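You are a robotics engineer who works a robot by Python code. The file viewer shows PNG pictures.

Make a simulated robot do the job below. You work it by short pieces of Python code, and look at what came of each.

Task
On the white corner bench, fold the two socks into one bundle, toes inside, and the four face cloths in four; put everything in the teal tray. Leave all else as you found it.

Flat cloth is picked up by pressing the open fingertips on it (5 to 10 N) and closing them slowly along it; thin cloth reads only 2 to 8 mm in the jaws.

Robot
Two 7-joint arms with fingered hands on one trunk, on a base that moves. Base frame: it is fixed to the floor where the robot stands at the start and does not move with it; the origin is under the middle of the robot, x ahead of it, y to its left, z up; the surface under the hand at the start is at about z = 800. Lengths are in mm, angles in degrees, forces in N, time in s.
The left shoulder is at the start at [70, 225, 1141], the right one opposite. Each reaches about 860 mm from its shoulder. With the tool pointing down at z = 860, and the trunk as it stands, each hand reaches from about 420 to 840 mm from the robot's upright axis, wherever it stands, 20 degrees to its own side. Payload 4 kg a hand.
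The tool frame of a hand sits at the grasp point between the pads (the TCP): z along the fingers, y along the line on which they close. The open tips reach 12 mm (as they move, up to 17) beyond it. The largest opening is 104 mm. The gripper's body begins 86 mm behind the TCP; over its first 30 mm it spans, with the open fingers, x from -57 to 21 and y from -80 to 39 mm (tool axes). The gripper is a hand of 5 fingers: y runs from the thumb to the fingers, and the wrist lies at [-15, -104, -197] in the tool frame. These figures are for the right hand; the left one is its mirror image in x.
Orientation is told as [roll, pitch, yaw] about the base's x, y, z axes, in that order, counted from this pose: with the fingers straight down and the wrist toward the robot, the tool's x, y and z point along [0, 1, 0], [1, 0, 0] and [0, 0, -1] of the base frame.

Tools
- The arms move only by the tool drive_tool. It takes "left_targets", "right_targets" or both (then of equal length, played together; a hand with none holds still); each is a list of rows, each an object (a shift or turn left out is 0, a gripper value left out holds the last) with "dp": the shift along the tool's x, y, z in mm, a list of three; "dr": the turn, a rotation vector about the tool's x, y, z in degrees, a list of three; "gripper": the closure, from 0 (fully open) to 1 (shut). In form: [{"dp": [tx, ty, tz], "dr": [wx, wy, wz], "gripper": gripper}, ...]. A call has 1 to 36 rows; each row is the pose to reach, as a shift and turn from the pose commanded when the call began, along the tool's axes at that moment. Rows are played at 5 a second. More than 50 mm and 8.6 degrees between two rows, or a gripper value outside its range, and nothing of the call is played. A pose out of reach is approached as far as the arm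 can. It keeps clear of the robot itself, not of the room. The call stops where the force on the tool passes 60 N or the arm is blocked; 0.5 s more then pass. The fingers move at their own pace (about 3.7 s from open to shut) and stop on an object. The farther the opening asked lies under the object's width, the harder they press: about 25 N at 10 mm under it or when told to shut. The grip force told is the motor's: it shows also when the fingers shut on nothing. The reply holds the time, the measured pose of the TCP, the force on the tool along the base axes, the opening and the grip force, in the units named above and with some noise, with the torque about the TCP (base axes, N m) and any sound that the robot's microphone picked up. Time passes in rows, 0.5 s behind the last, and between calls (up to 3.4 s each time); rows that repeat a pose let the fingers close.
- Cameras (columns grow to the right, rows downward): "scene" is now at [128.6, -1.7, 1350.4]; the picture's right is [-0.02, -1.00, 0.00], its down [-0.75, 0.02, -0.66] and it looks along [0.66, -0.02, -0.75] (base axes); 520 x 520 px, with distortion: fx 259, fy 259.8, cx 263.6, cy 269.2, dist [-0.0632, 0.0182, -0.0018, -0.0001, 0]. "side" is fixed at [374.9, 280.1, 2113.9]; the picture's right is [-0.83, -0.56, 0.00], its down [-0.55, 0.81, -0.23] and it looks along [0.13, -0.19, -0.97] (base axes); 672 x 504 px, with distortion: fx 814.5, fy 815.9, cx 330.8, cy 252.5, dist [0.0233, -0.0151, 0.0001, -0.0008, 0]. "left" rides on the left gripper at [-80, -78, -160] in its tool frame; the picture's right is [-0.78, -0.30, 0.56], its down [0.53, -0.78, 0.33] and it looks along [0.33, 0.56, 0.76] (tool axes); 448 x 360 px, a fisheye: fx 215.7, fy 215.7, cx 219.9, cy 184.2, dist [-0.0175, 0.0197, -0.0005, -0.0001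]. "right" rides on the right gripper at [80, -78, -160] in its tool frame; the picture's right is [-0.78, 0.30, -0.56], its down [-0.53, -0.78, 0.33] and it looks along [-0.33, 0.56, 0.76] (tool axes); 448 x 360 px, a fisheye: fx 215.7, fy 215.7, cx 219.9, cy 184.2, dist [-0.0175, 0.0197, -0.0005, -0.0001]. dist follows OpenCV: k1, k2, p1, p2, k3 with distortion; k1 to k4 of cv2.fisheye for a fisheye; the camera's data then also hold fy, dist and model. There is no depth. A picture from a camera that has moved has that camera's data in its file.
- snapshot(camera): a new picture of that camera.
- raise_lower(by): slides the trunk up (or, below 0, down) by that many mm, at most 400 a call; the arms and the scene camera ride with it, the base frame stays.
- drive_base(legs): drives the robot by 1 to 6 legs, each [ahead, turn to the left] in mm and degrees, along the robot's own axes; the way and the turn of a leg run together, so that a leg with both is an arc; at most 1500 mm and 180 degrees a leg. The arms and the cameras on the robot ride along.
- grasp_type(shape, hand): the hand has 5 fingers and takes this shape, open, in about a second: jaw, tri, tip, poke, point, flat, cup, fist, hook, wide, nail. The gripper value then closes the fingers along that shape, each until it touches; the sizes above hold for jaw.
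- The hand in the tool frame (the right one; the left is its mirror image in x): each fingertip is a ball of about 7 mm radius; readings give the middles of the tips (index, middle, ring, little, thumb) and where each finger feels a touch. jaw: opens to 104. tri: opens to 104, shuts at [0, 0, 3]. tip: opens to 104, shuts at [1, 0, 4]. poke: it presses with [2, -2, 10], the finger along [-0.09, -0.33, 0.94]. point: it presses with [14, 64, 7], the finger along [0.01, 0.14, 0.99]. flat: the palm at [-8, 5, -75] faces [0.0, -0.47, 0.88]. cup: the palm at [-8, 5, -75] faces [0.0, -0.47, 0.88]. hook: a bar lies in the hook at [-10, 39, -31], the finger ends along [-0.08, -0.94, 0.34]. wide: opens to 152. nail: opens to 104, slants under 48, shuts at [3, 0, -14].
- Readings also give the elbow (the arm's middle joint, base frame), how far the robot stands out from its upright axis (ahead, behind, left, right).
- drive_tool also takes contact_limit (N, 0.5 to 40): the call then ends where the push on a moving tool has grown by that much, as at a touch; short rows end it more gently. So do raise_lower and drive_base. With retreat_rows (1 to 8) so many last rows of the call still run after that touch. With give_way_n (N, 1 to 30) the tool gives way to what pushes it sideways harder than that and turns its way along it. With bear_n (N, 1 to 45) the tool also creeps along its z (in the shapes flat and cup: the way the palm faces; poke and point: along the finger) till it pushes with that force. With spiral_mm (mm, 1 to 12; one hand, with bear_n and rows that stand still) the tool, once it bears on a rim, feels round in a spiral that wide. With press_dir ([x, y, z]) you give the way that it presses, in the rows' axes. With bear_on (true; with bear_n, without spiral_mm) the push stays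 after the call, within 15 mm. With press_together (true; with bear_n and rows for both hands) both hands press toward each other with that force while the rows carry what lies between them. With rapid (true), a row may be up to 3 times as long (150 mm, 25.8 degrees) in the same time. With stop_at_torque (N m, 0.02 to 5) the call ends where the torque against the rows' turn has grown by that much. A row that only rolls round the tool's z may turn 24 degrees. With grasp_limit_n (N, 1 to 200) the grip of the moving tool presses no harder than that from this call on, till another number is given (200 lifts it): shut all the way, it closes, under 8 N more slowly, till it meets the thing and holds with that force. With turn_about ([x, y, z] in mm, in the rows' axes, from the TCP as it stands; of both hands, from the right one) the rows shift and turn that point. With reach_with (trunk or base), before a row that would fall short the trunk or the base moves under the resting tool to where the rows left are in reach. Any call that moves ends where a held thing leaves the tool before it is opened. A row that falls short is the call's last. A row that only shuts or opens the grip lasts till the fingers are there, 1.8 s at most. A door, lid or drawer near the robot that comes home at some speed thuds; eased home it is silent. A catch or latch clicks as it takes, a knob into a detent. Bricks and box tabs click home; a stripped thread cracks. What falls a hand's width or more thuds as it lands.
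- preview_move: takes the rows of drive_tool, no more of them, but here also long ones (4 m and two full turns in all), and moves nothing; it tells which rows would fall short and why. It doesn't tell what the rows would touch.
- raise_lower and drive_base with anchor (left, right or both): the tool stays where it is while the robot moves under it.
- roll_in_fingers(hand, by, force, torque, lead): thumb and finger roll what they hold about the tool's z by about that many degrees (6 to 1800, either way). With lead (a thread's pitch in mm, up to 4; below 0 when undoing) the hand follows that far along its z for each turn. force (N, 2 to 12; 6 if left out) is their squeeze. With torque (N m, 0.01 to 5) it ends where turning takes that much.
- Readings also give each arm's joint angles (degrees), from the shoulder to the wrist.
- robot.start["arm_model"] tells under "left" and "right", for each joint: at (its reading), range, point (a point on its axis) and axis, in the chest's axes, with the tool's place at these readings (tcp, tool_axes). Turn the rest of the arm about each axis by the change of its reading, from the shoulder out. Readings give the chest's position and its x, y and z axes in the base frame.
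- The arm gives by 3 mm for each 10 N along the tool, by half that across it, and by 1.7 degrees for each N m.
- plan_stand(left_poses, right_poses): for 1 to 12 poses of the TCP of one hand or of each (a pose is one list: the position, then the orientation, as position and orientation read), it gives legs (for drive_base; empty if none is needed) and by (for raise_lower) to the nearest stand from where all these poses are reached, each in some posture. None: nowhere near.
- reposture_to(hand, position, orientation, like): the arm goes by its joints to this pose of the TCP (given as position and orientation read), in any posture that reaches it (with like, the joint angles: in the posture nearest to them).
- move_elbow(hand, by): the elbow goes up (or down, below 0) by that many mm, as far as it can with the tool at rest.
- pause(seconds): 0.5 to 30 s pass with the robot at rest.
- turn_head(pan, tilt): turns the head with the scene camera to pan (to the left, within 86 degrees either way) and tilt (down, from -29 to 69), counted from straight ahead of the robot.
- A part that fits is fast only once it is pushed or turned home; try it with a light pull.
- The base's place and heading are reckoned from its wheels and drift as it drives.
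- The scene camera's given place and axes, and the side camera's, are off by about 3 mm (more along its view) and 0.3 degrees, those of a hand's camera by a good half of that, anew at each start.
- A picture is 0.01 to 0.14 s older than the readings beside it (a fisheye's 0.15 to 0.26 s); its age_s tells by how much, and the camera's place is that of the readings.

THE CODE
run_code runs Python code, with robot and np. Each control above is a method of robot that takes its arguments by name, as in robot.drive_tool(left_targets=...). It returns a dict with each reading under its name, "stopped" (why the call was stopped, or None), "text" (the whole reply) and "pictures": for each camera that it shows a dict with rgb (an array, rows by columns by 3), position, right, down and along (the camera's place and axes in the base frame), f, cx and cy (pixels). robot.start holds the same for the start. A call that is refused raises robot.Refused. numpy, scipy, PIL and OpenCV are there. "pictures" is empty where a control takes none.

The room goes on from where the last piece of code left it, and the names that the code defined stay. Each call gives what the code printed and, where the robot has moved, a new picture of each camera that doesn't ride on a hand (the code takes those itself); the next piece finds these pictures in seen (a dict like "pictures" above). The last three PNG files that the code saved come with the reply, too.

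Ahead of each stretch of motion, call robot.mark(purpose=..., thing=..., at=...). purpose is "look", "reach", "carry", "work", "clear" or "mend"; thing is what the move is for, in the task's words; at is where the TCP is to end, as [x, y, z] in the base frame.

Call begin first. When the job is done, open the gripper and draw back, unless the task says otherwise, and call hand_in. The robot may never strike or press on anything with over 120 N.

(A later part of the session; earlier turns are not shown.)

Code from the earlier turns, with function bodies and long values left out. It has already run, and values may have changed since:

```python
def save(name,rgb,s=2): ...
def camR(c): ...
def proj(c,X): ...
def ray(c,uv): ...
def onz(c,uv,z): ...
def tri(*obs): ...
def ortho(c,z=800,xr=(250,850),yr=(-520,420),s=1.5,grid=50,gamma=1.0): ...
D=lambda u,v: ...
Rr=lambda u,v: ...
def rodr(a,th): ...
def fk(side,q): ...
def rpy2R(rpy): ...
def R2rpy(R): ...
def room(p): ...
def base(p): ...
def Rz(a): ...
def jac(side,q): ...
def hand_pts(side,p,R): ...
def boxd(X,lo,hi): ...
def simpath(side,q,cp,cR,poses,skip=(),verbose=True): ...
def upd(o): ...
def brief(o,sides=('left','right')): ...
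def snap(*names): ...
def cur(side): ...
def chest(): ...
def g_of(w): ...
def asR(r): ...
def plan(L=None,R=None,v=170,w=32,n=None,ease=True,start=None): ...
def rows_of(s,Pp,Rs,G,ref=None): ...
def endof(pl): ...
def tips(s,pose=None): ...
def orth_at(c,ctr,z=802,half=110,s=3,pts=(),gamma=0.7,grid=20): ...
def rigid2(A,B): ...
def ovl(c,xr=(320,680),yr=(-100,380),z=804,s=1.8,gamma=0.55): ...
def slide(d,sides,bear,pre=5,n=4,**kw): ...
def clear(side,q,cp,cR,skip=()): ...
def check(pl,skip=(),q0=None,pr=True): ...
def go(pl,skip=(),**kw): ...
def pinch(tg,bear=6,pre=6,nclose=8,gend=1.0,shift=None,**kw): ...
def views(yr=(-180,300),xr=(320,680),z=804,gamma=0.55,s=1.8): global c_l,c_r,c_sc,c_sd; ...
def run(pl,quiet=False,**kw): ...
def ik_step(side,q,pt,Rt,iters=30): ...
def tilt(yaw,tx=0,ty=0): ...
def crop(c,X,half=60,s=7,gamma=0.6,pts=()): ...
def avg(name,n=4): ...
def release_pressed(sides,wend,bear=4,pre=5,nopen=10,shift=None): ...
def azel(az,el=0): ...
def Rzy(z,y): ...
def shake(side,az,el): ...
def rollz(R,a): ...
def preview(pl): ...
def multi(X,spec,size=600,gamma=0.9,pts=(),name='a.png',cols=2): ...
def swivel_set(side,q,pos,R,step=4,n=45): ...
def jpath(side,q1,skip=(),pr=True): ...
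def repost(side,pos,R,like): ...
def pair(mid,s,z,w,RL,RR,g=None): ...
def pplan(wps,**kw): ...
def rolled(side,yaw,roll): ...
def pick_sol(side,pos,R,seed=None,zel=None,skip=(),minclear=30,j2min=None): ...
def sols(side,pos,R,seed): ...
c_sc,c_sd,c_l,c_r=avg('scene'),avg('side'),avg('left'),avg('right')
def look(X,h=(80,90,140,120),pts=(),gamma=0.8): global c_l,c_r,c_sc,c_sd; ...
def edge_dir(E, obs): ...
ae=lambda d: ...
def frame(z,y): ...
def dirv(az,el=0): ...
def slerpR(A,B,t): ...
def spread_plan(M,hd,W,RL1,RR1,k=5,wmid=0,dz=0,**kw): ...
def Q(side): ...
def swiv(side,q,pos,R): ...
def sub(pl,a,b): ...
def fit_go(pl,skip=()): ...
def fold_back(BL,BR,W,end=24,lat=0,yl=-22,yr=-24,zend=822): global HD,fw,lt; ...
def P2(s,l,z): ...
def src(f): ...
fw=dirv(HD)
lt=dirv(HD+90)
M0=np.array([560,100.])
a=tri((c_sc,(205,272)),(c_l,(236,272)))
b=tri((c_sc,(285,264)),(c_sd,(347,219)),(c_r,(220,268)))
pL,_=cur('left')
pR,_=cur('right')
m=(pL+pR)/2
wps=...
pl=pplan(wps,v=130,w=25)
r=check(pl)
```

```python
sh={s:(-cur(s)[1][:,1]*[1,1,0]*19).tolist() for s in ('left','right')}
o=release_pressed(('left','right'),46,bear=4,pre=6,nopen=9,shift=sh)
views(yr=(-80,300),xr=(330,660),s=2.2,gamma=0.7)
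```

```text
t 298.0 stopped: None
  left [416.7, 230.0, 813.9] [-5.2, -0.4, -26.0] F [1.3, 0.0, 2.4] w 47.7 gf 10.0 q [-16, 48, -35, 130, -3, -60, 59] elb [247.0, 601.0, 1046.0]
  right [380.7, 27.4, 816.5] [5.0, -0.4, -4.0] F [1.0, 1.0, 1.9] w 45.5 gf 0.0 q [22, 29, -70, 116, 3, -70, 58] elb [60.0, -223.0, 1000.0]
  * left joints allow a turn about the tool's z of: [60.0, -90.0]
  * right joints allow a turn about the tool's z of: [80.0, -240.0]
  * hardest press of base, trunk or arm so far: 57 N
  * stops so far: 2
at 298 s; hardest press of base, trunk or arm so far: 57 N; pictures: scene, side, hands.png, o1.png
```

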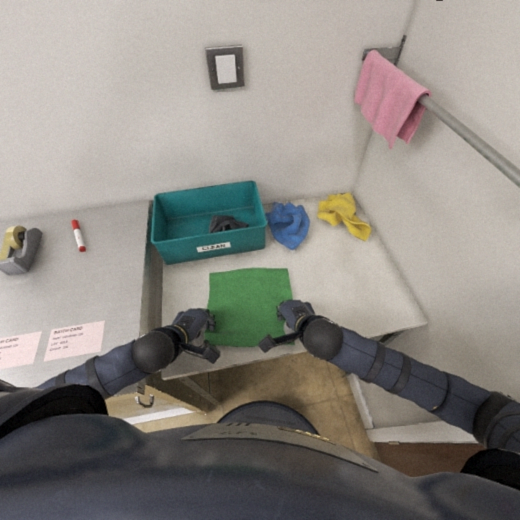

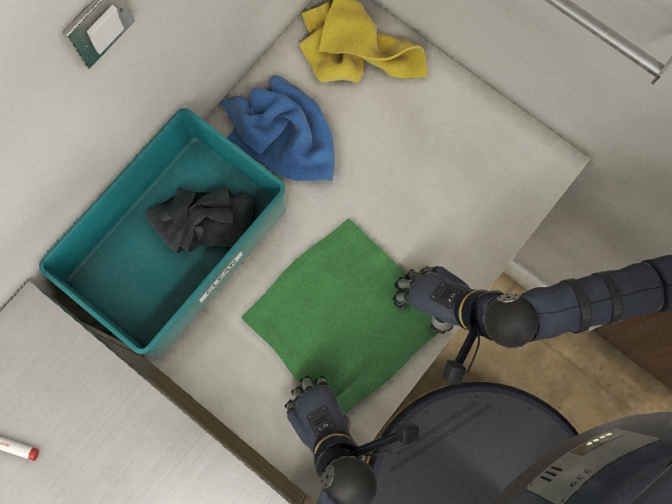

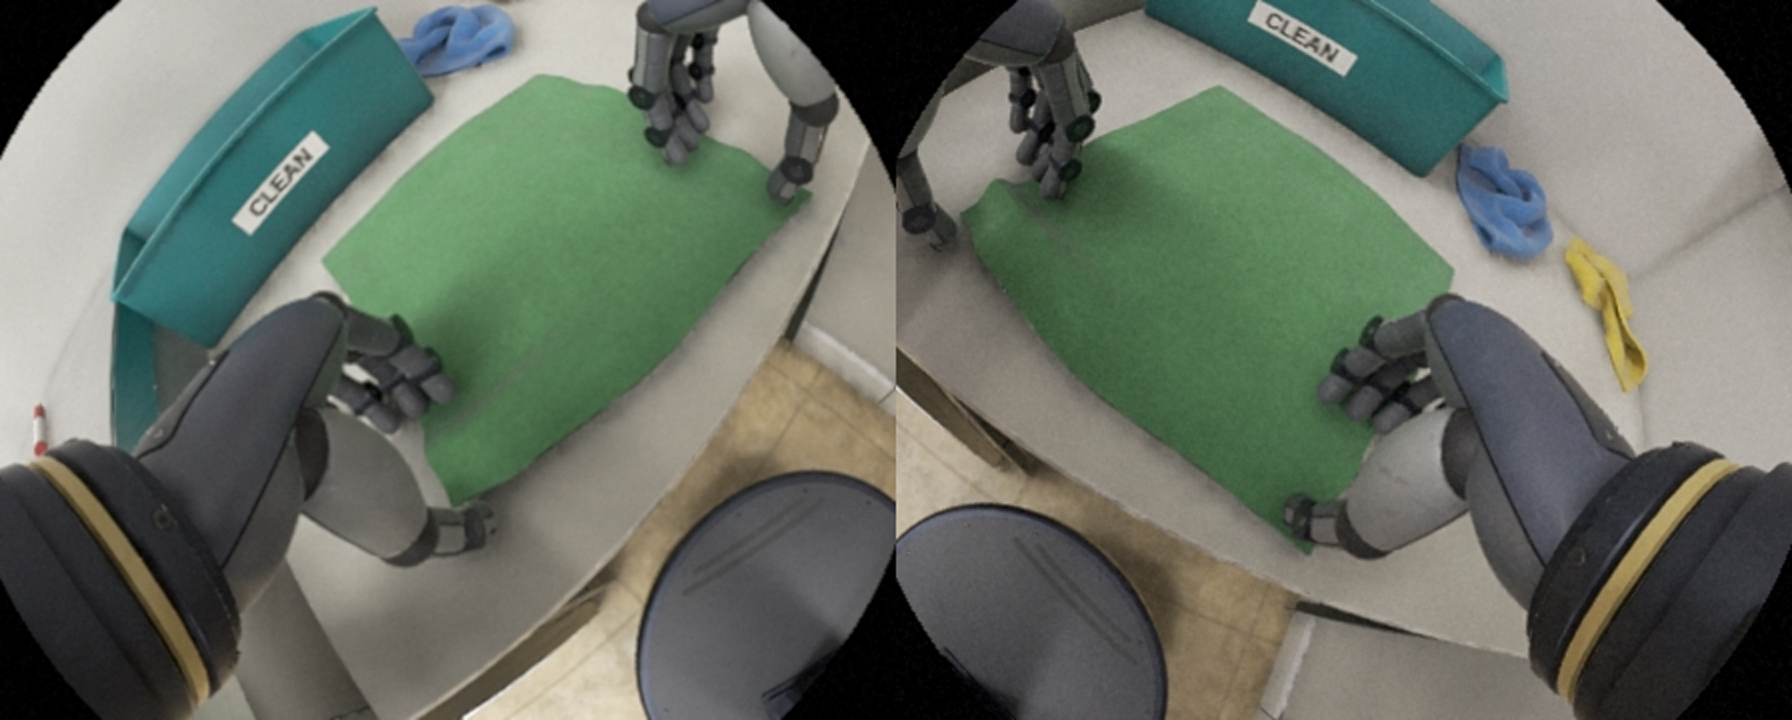

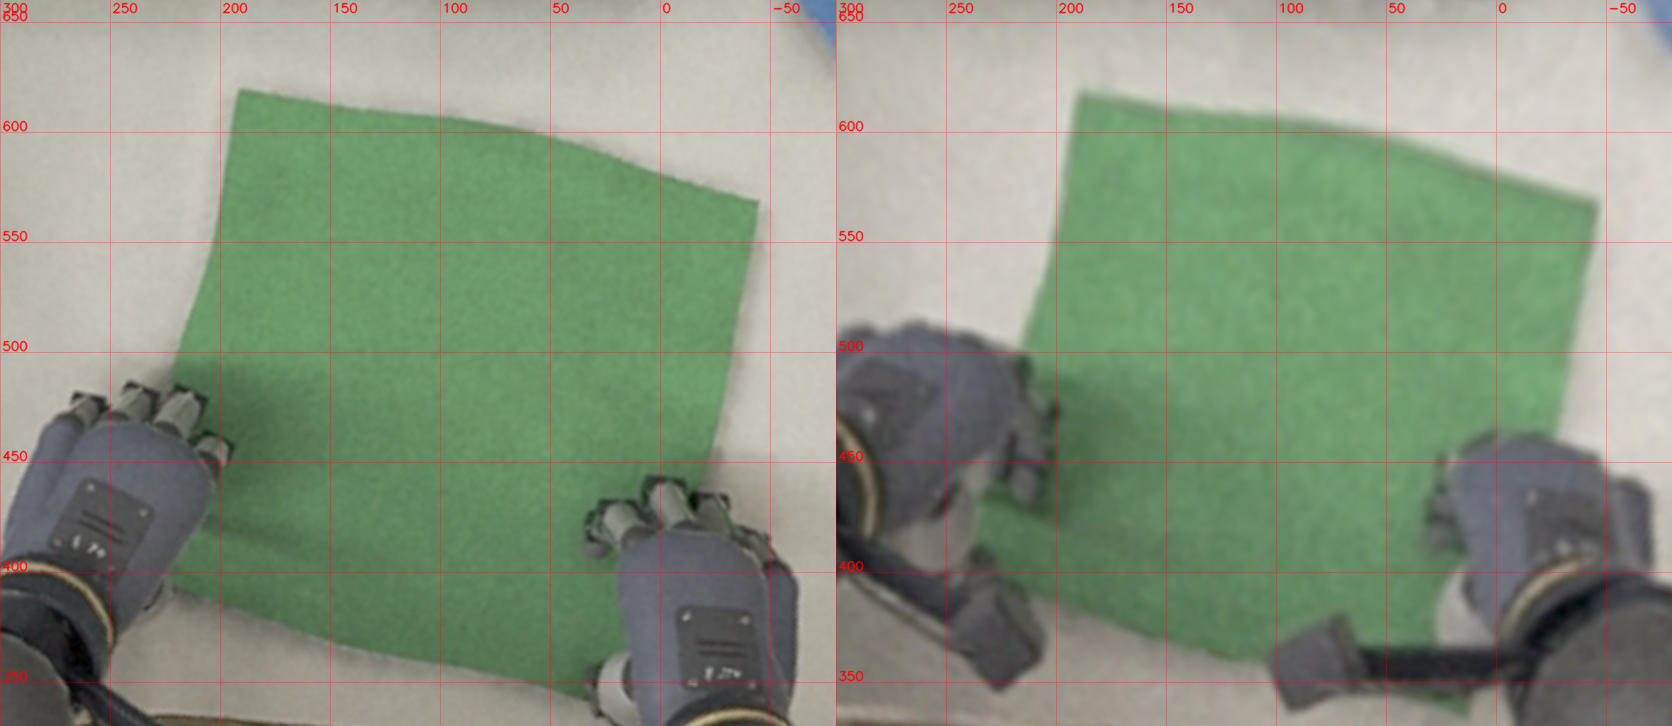

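```python
pL,RLc=cur('left'); pR,RRc=cur('right')
TL=np.array([495,190,821.]); TR_=np.array([456,9.5,821.])
RL=rolled('left',-22,5); RR=rolled('right',-3,5)
pl=plan(L=[(pL+[3,0,26],RLc,g_of(47)),((pL+TL)/2+[10,0,34],RL,g_of(44)),(TL,RL,g_of(42))],R=[(pR+[3,0,26],RRc,g_of(47)),((pR+TR_)/2+[10,0,34],RR,g_of(44)),(TR_,RR,g_of(42))],v=110,w=28)
robot.mark(purpose="reach",thing="green face cloth",at=TL.tolist())
o=go(pl)
views(yr=(-80,300),xr=(320,650),s=2.2,gamma=0.7)
```

```text
left rows 8 maxerr 0.2 q [0, 40, -36, 120, 6, -66, 54] elb [ 291.  546. 1013.] worst ('counter', 32, 7) min|j6| 61
right rows 8 maxerr 0.2 q [30, 24, -67, 104, 13, -65, 51] elb [ 112. -217. 1010.] worst ('wallR', 32, 1) min|j6| 65
hands gap min 23 at 7 OK
t 300.6 stopped: None
  left [494.6, 190.1, 819.2] [-5.0, 0.3, -22.4] F [-1.3, 0.9, -0.6] w 43.7 gf 0.1 q [0, 40, -35, 120, 6, -66, 53] elb [290.0, 545.0, 1012.0]
  right [456.7, 9.3, 819.8] [5.0, 0.2, -3.0] F [-1.6, 0.3, 0.5] w 42.9 gf 0.1 q [30, 24, -67, 103, 13, -65, 51] elb [112.0, -216.0, 1010.0]
  * left joints allow a turn about the tool's z of: [240.0, -90.0]
  * right joints allow a turn about the tool's z of: [80.0, -210.0]
  * hardest press of base, trunk or arm so far: 57 N
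  * stops so far: 2
at 301 s; hardest press of base, trunk or arm so far: 57 N; pictures: scene, side, hands.png, o1.png
```

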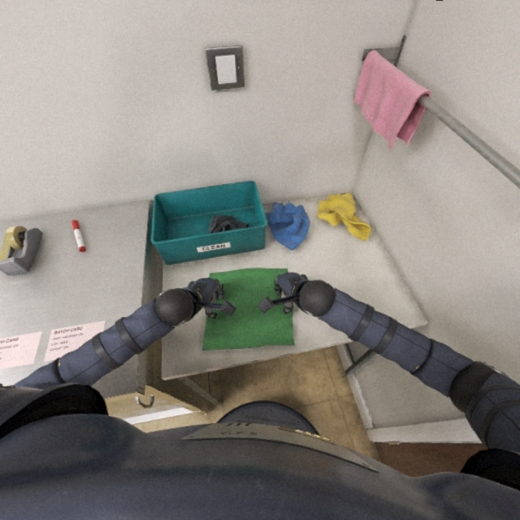

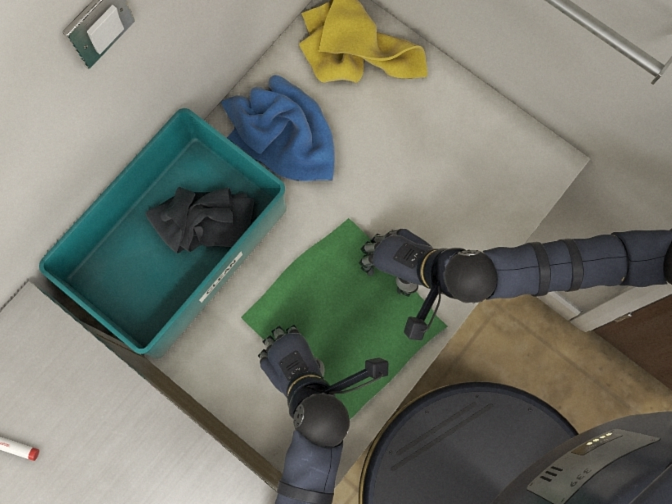

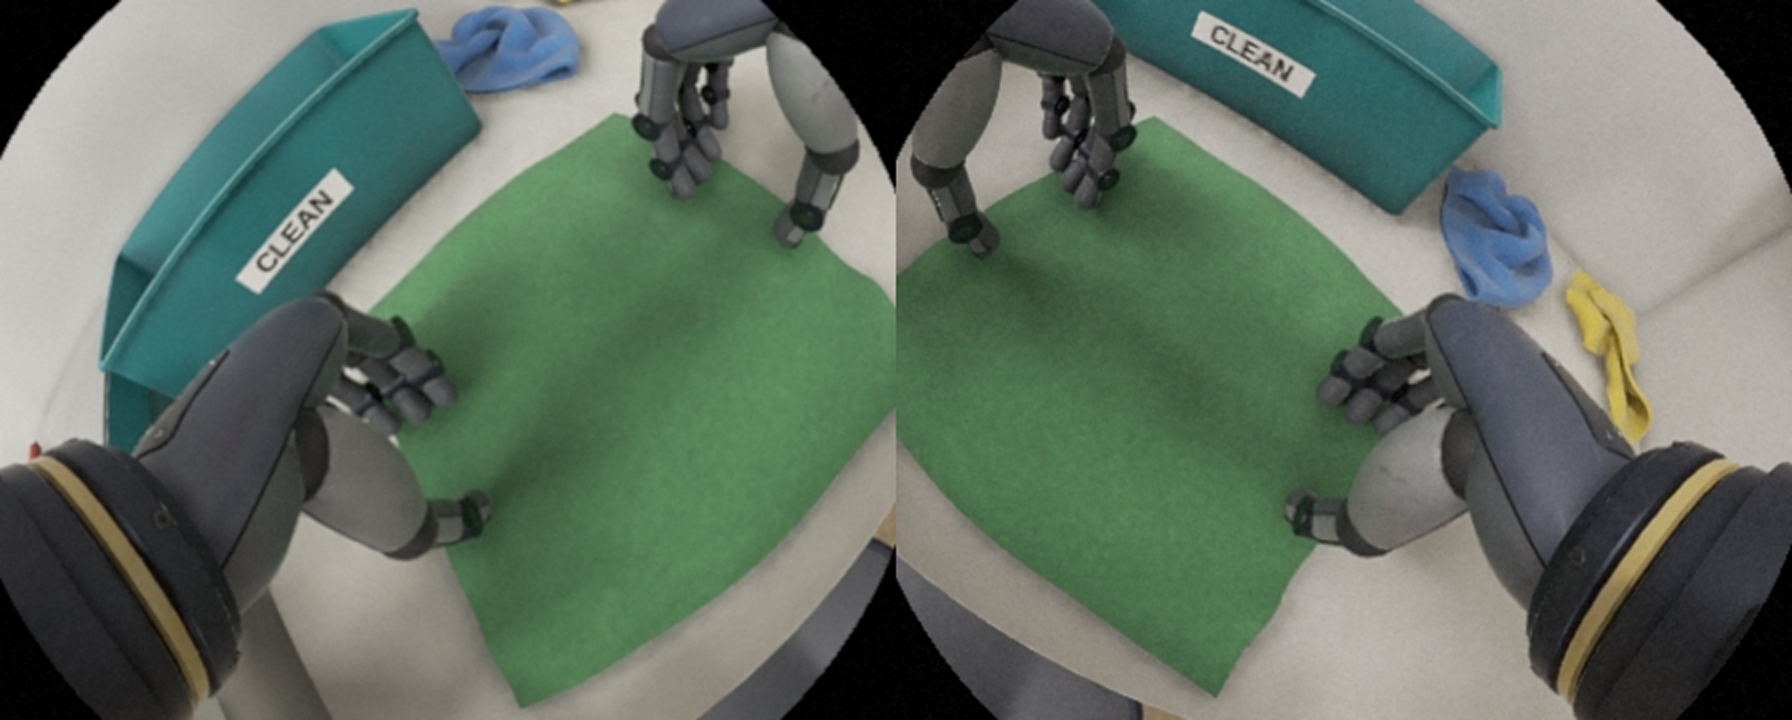

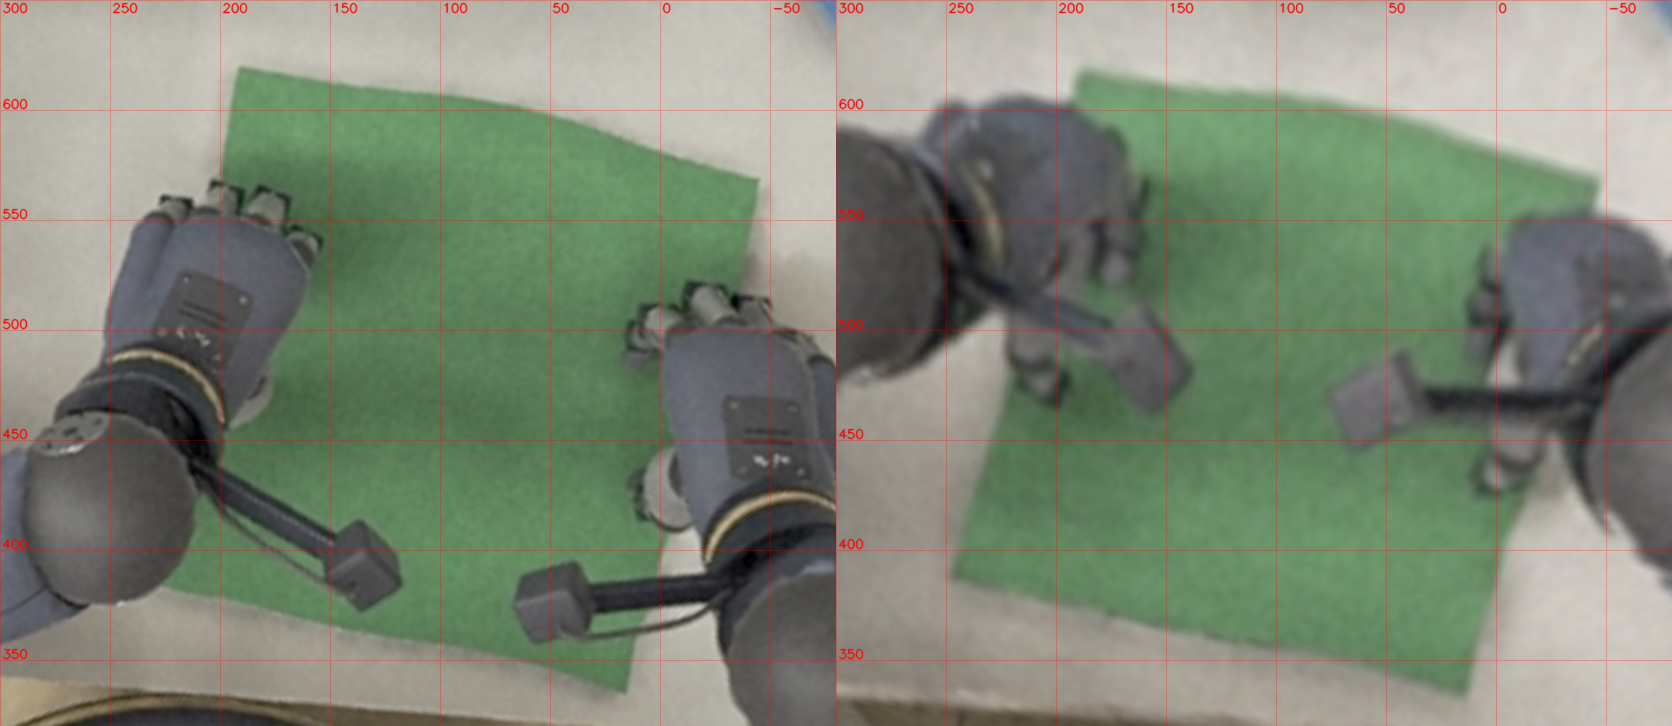

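```python
o=pinch({'left':[497,190,817],'right':[457,10.5,817]},bear=7,grasp_limit_n=14)
views(yr=(-80,300),xr=(320,650),s=2.2,gamma=0.7)
```

```text
t 305.1 stopped: None
  left [498.0, 188.1, 812.9] [-5.0, -0.4, -22.4] F [1.3, 0.3, 8.1] w 10.0 gf 13.8 q [0, 39, -35, 118, 5, -64, 53] elb [288.0, 542.0, 1010.0]
  right [457.2, 12.4, 814.5] [5.2, -0.4, -2.9] F [-0.5, -0.8, 8.3] w 10.7 gf 14.2 q [30, 23, -67, 102, 12, -64, 51] elb [111.0, -212.0, 1008.0]
  * left_mean force: [1.3, 0.8, 6.53]
  * right_mean force: [-0.04, -0.91, 6.94]
  * left joints allow a turn about the tool's z of: [240.0, -90.0]
  * right joints allow a turn about the tool's z of: [80.0, -210.0]
  * hardest press of base, trunk or arm so far: 57 N
  * stops so far: 2
at 305 s; hardest press of base, trunk or arm so far: 57 N; pictures: scene, side, hands.png, o1.png
```

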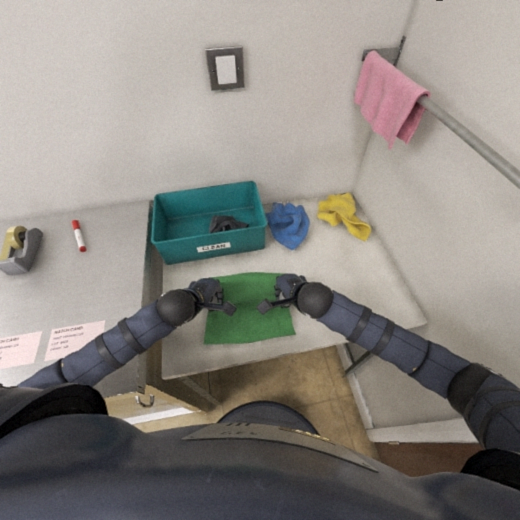

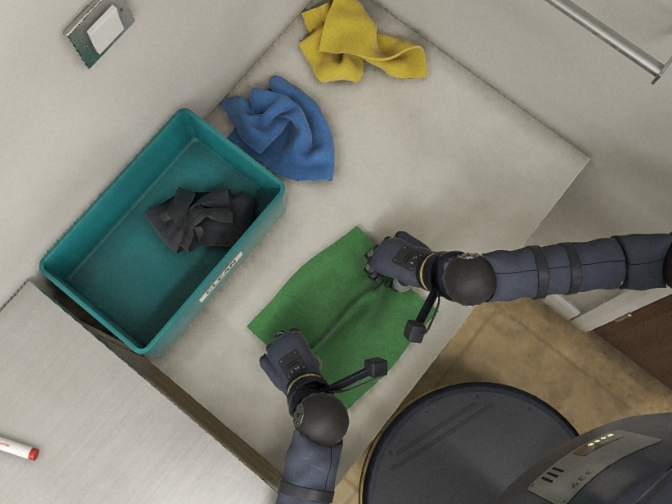

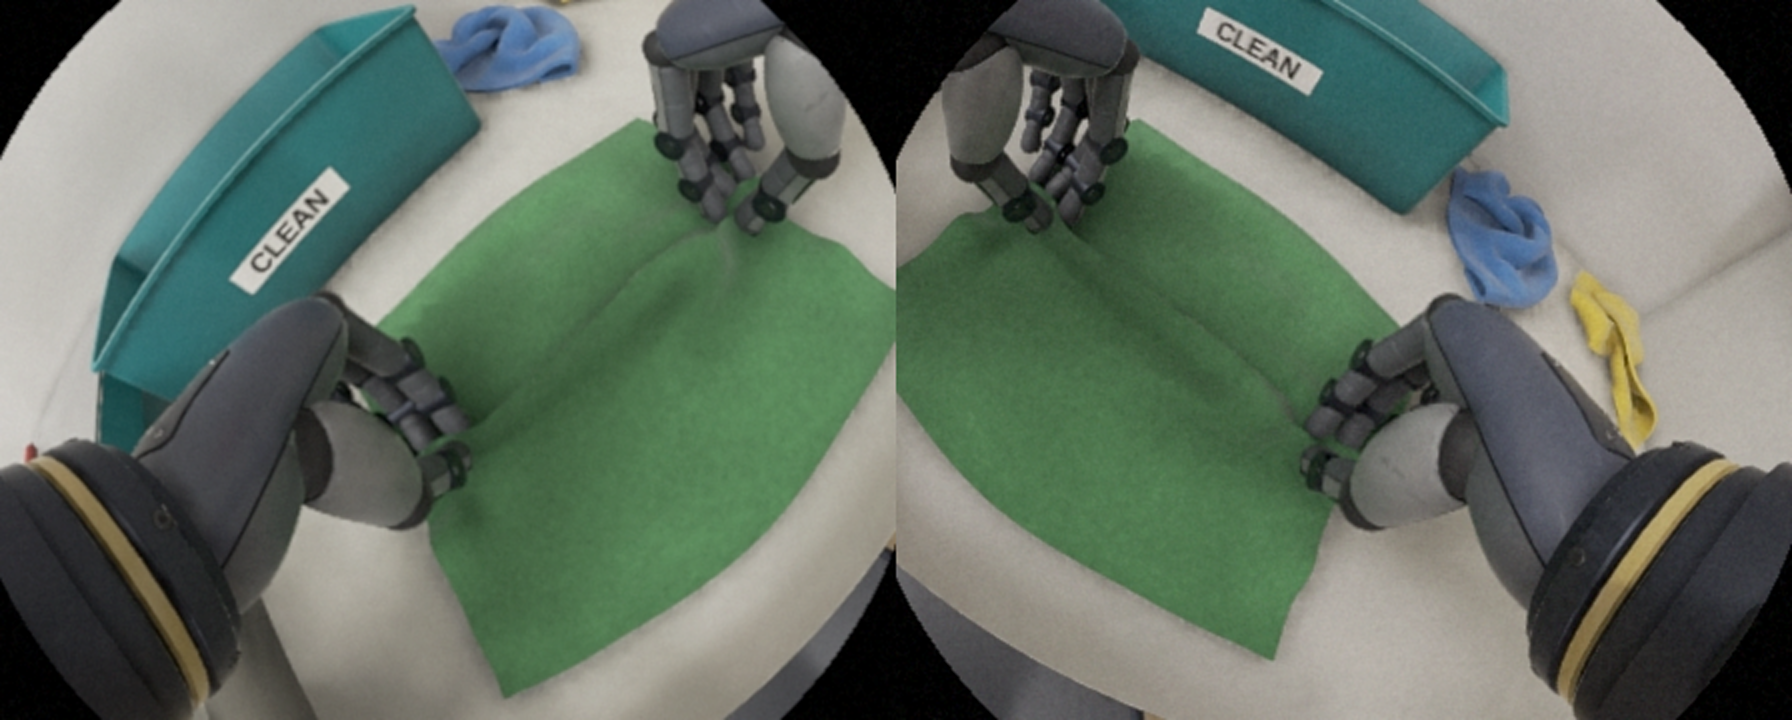

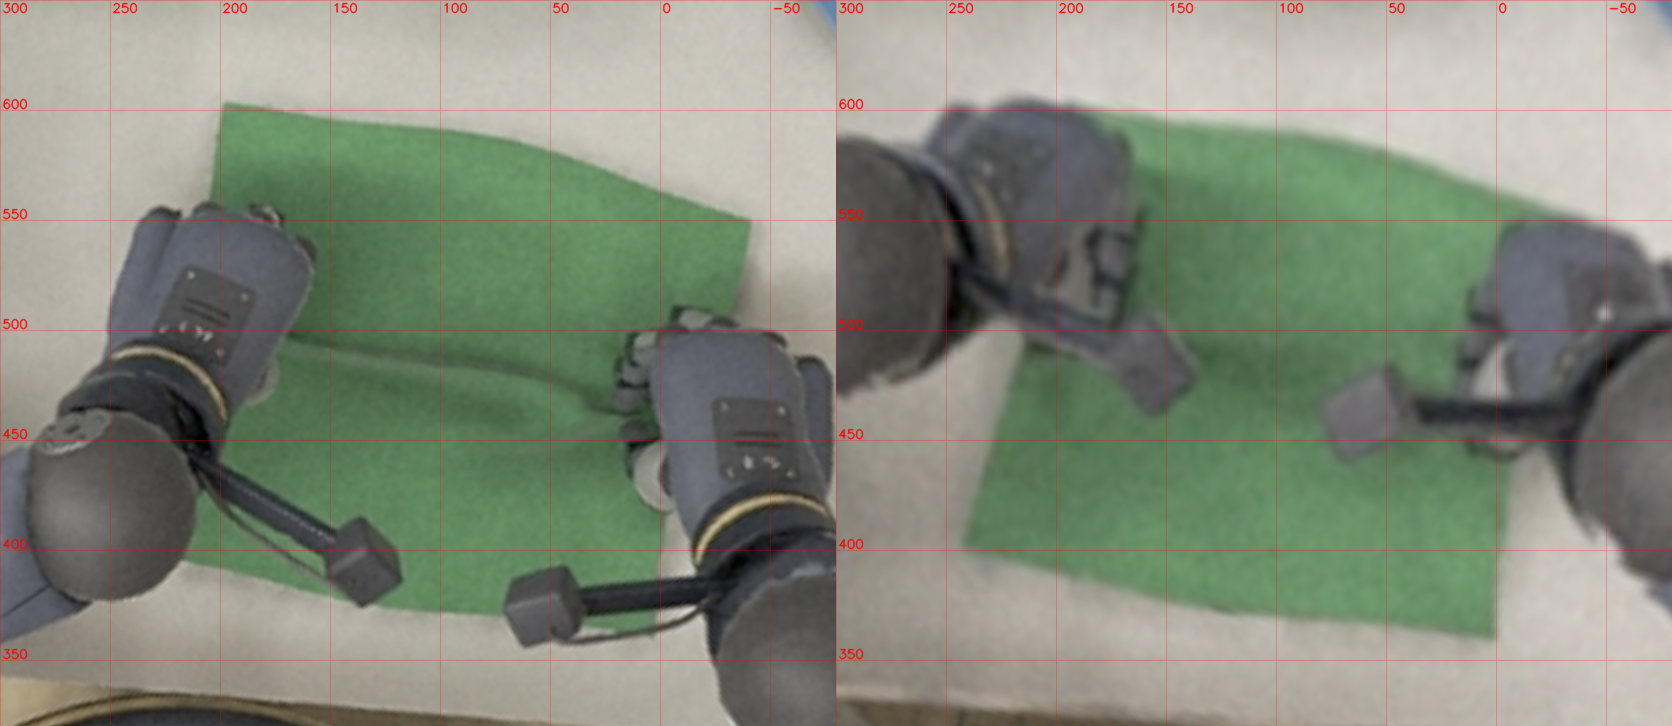

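```python
HD=-12; fw=dirv(HD); lt=dirv(HD+90); M0=np.array([477.5,100.3])
wps=[pair(M0,s,z,W_,rolled('left',yl,r),rolled('right',yr,r),1.0) for s,z,yl,yr,r,W_ in
     [(0,865,-20,-6,9,184),(15,925,-17,-10,13,186),(95,948,-15,-12,15,186)]]
pl=pplan(wps,v=130,w=25)
robot.mark(purpose="work",thing="green face cloth",at=wps[-1][0][0].round().tolist())
o=go(pl)
```

```text
left rows 10 maxerr 0.1 q [17, 40, -24, 119, 29, -77, 52] elb [ 361.  517. 1033.] worst ('counter', 32, 0) min|j6| 65
right rows 10 maxerr 0.1 q [43, 17, -55, 98, 28, -73, 52] elb [ 183. -212. 1049.] worst ('wallR', 36, 4) min|j6| 65
hands gap min 23 at 0 OK
t 307.6 stopped: None
  left [591.1, 172.7, 942.3] [-14.8, 0.8, -14.9] F [0.5, -0.9, -0.8] w 7.4 gf 14.2 q [17, 40, -24, 119, 29, -77, 52] elb [363.0, 517.0, 1032.0]
  right [552.5, -10.7, 942.7] [14.5, 0.8, -12.1] F [-1.2, 2.1, -1.0] w 5.5 gf 14.1 q [43, 17, -54, 98, 28, -74, 51] elb [186.0, -210.0, 1047.0]
  * left joints allow a turn about the tool's z of: [220.0, -50.0]
  * right joints allow a turn about the tool's z of: [70.0, -140.0]
  * hardest press of base, trunk or arm so far: 57 N
  * stops so far: 2
at 308 s; hardest press of base, trunk or arm so far: 57 N; pictures: scene, side
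```

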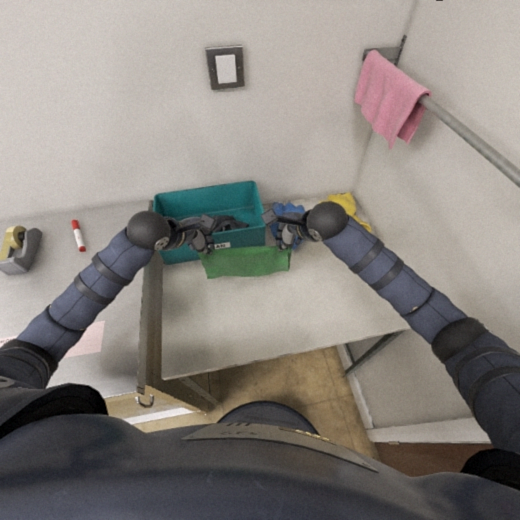

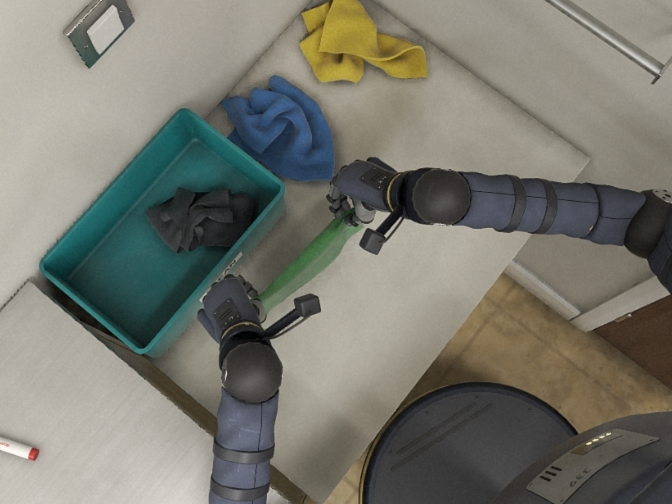

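```python
look([570,80,890],h=(60,100,130,130))
```

```text
at 310 s; hardest press of base, trunk or arm so far: 57 N; pictures: a.png
```

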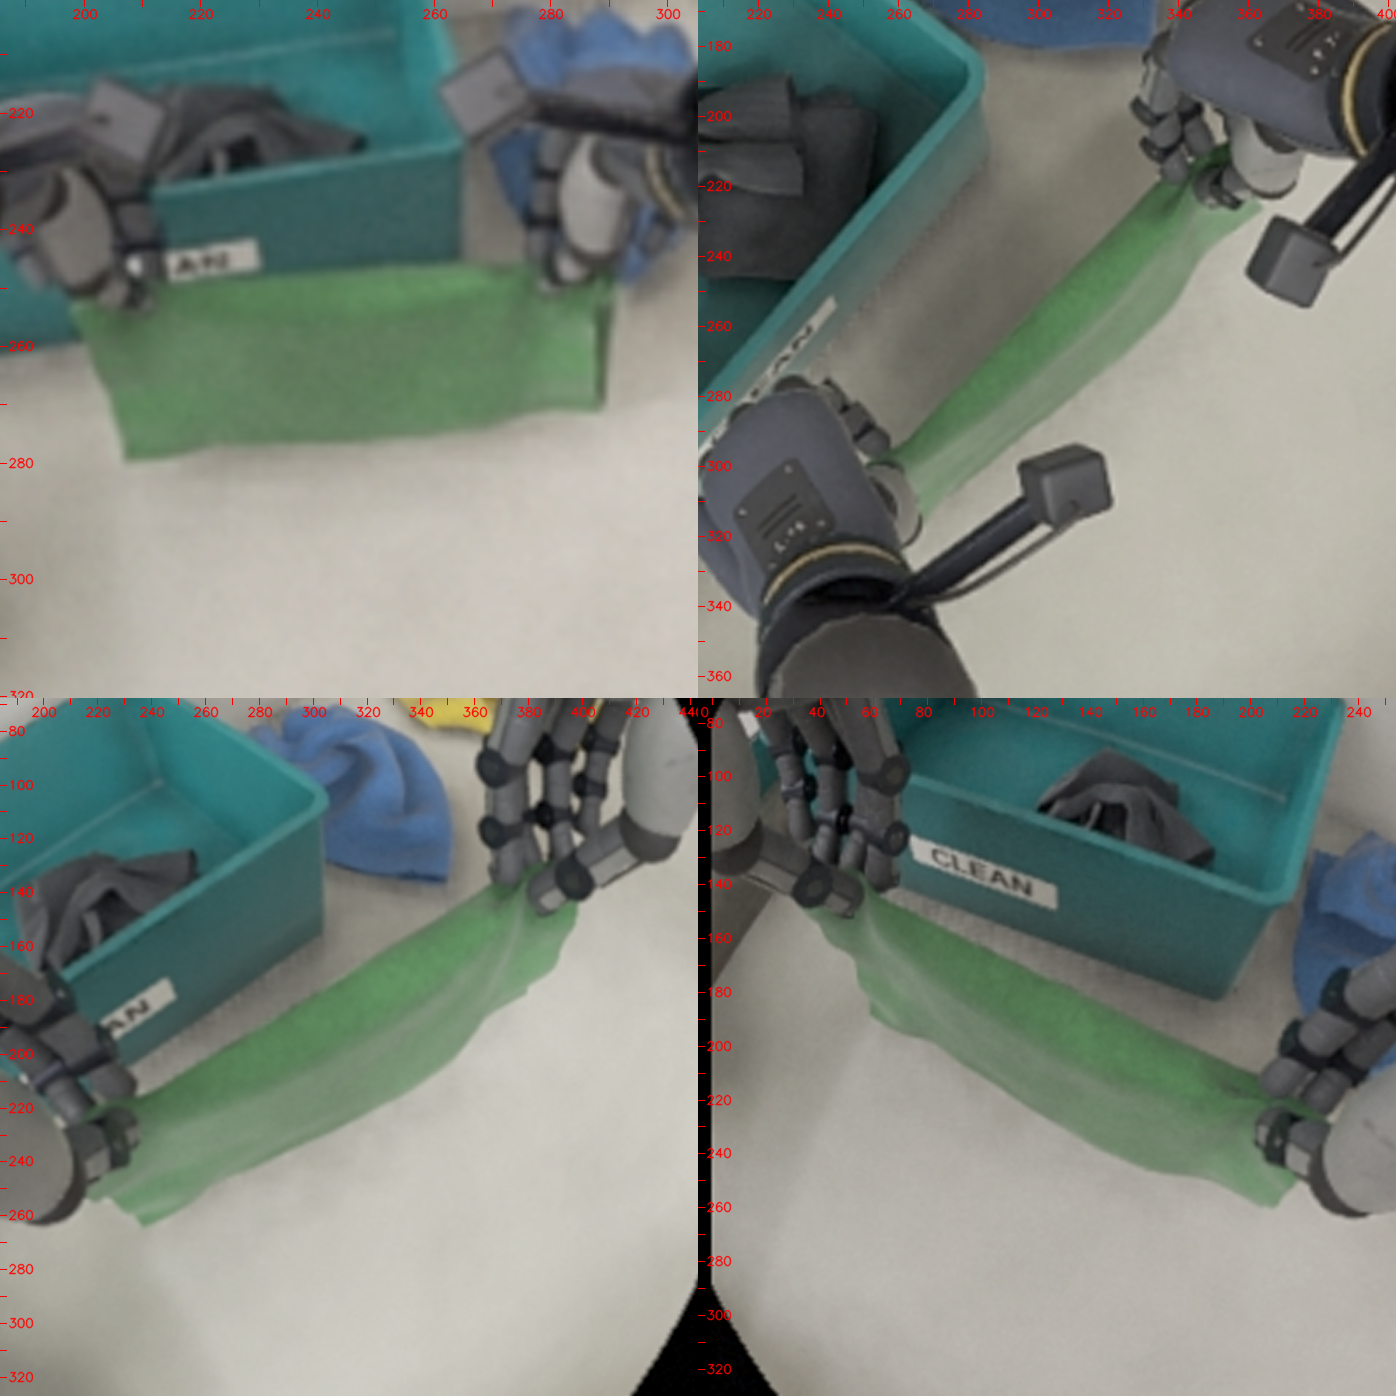

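```python
a=tri((c_sc,(207,279)),(c_l,(237,263)),(c_r,(58,187))); print(a)
pL,_=cur('left'); pR,_=cur('right'); m=(pL+pR)/2
print((a[0]-m)@fw,(a[0]-m)[2])
Lh=m[2]-a[0][2]; zt=802+Lh
M1=m[:2]
wps=[pair(M1,s,z,186,rolled('left',yl,r),rolled('right',yr,r),1.0) for s,z,yl,yr,r in
     [(8,zt+10,-15,-12,14),(-22,zt-6,-16,-11,13),(-58,zt-28,-17,-9,11),(-92,zt-58,-19,-7,9),(-118,834,-20,-6,7),(-126,826,-20,-5,6)]]
pl=pplan(wps,v=100,w=25)
o=go(pl)
views(yr=(-80,300),xr=(320,650),s=2.2,gamma=0.7)
```

```text
(array([584.4, 199.6, 825.4]), [0.5, 1.1, 0.5])
-12.333666761740282 -117.10000000000002
left rows 11 maxerr 0.2 q [-5, 40, -34, 125, 2, -68, 57] elb [ 270.  557. 1013.] worst ('trayF', 35, 1) min|j6| 67
right rows 11 maxerr 0.2 q [26, 25, -66, 109, 9, -68, 54] elb [  91. -217. 1003.] worst ('wallR', 43, 7) min|j6| 68
hands gap min 24 at 10 OK
t 312.5 stopped: None
  left [467.1, 197.3, 825.6] [-6.2, -0.4, -19.6] F [1.3, -0.6, -0.5] w 7.4 gf 14.2 q [-6, 39, -33, 125, 1, -67, 57] elb [263.0, 555.0, 1012.0]
  right [429.3, 16.4, 824.8] [6.3, -0.3, -5.0] F [-0.1, -0.4, 1.1] w 5.5 gf 14.6 q [26, 25, -66, 109, 9, -68, 54] elb [88.0, -216.0, 1002.0]
  * left joints allow a turn about the tool's z of: [280.0, -80.0]
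  * right joints allow a turn about the tool's z of: [80.0, -220.0]
  * hardest press of base, trunk or arm so far: 57 N
  * stops so far: 2
at 312 s; hardest press of base, trunk or arm so far: 57 N; pictures: scene, side, hands.png, o1.png
```

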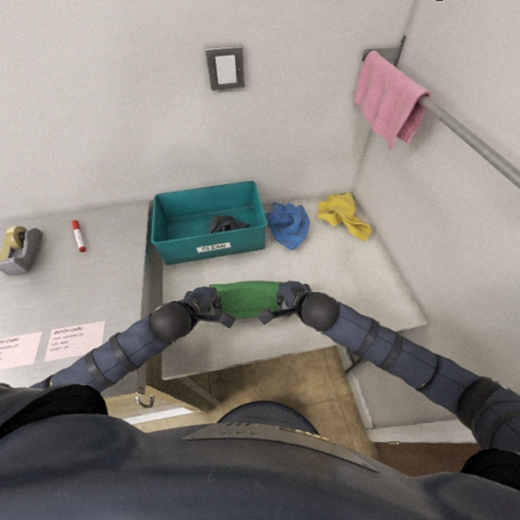

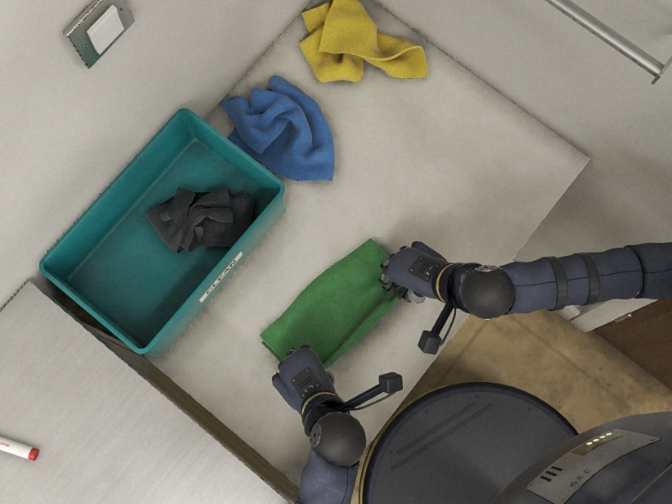

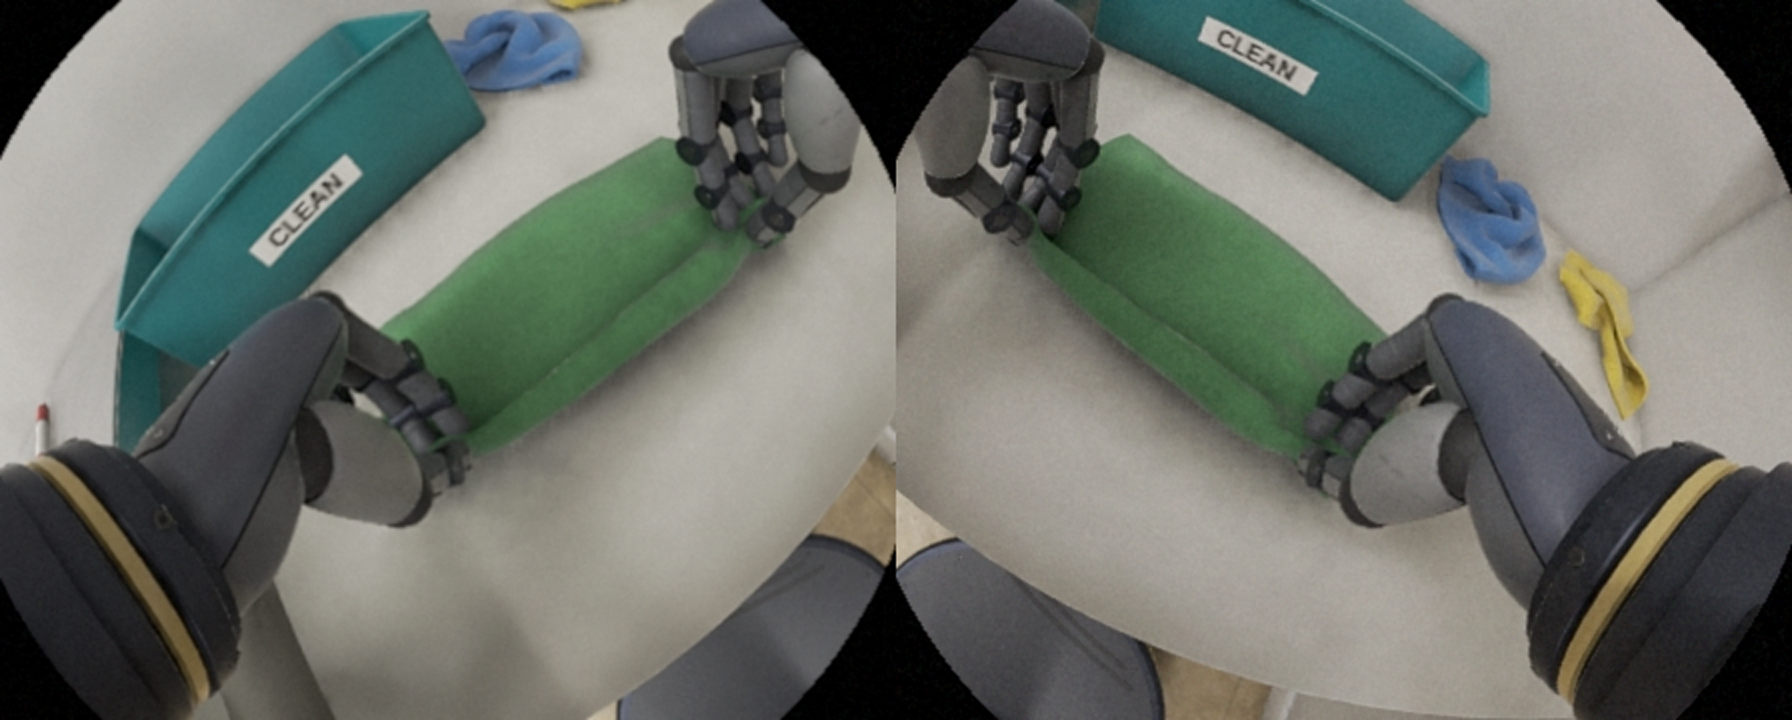

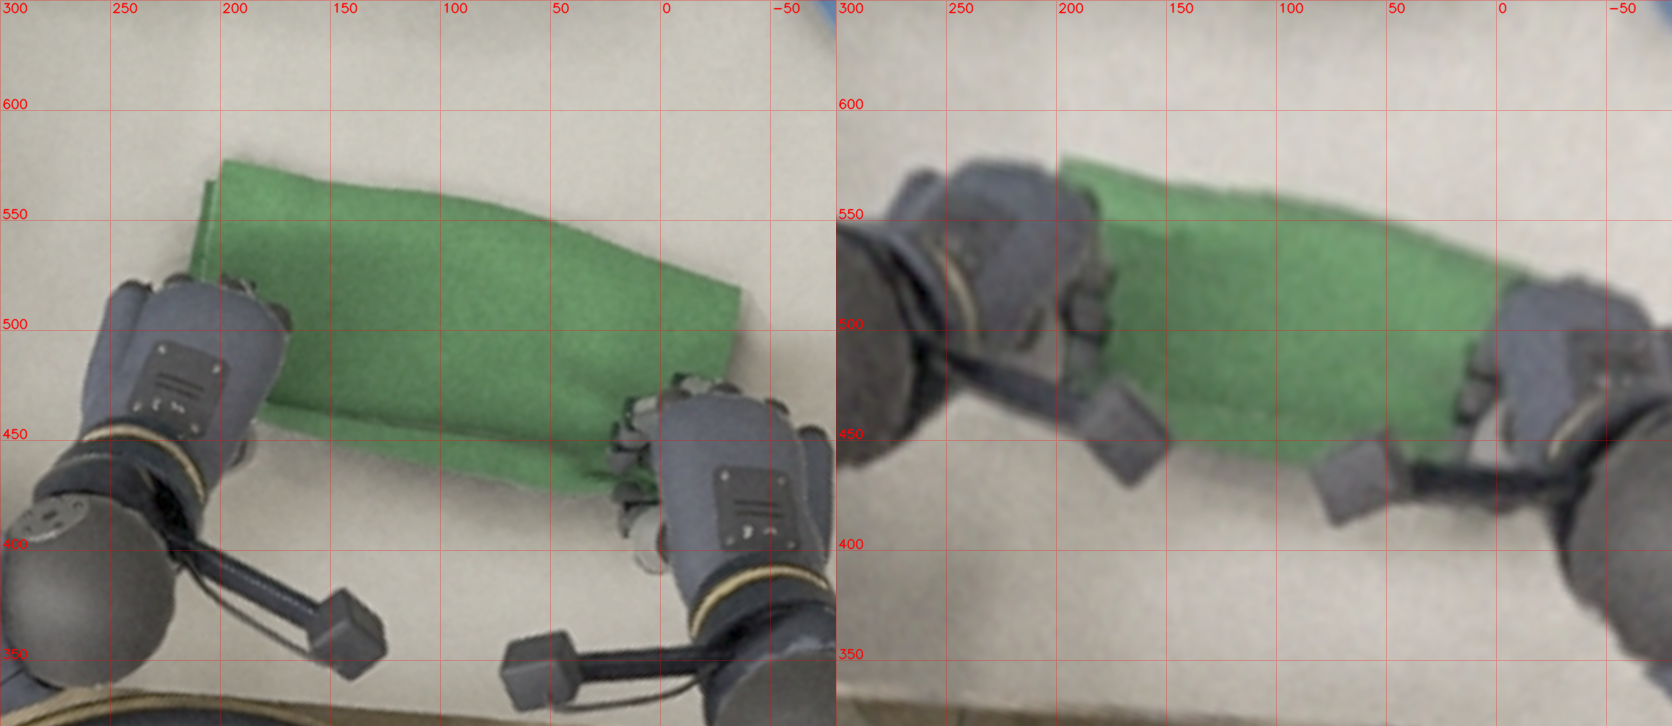

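```python
pL,RLc=cur('left'); pR,RRc=cur('right')
robot.mark(purpose="clear",thing="green face cloth",at=(pL-fw*26+[0,0,5]).round().tolist())
o=go(plan(L=[(pL-fw*26+[0,0,5],RLc,g_of(38))],R=[(pR-fw*26+[0,0,5],RRc,g_of(38))],n=7,ease=False))
views(yr=(-80,300),xr=(320,650),s=2.2,gamma=0.7)
```

```text
left rows 7 maxerr 0.0 q [-10, 40, -34, 129, -2, -68, 58] elb [ 249.  564. 1015.] worst ('counter', 37, 0) min|j6| 67
right rows 7 maxerr 0.0 q [23, 27, -66, 114, 6, -70, 56] elb [  71. -219. 1000.] worst ('wallR', 39, 6) min|j6| 68
hands gap min 24 at 0 OK
t 314.3 stopped: None
  left [441.9, 202.5, 830.3] [-6.2, -0.4, -19.6] F [0.6, 0.5, 0.6] w 36.3 gf 0.1 q [-10, 40, -34, 129, -2, -68, 59] elb [252.0, 565.0, 1015.0]
  right [403.8, 21.8, 830.4] [6.3, -0.3, -5.0] F [2.3, -1.5, -0.3] w 37.4 gf 0.0 q [24, 28, -67, 114, 7, -70, 56] elb [74.0, -221.0, 1001.0]
  * left joints allow a turn about the tool's z of: [290.0, -80.0]
  * right joints allow a turn about the tool's z of: [70.0, -230.0]
  * hardest press of base, trunk or arm so far: 57 N
  * stops so far: 2
at 314 s; hardest press of base, trunk or arm so far: 57 N; pictures: scene, side, hands.png, o1.png
```

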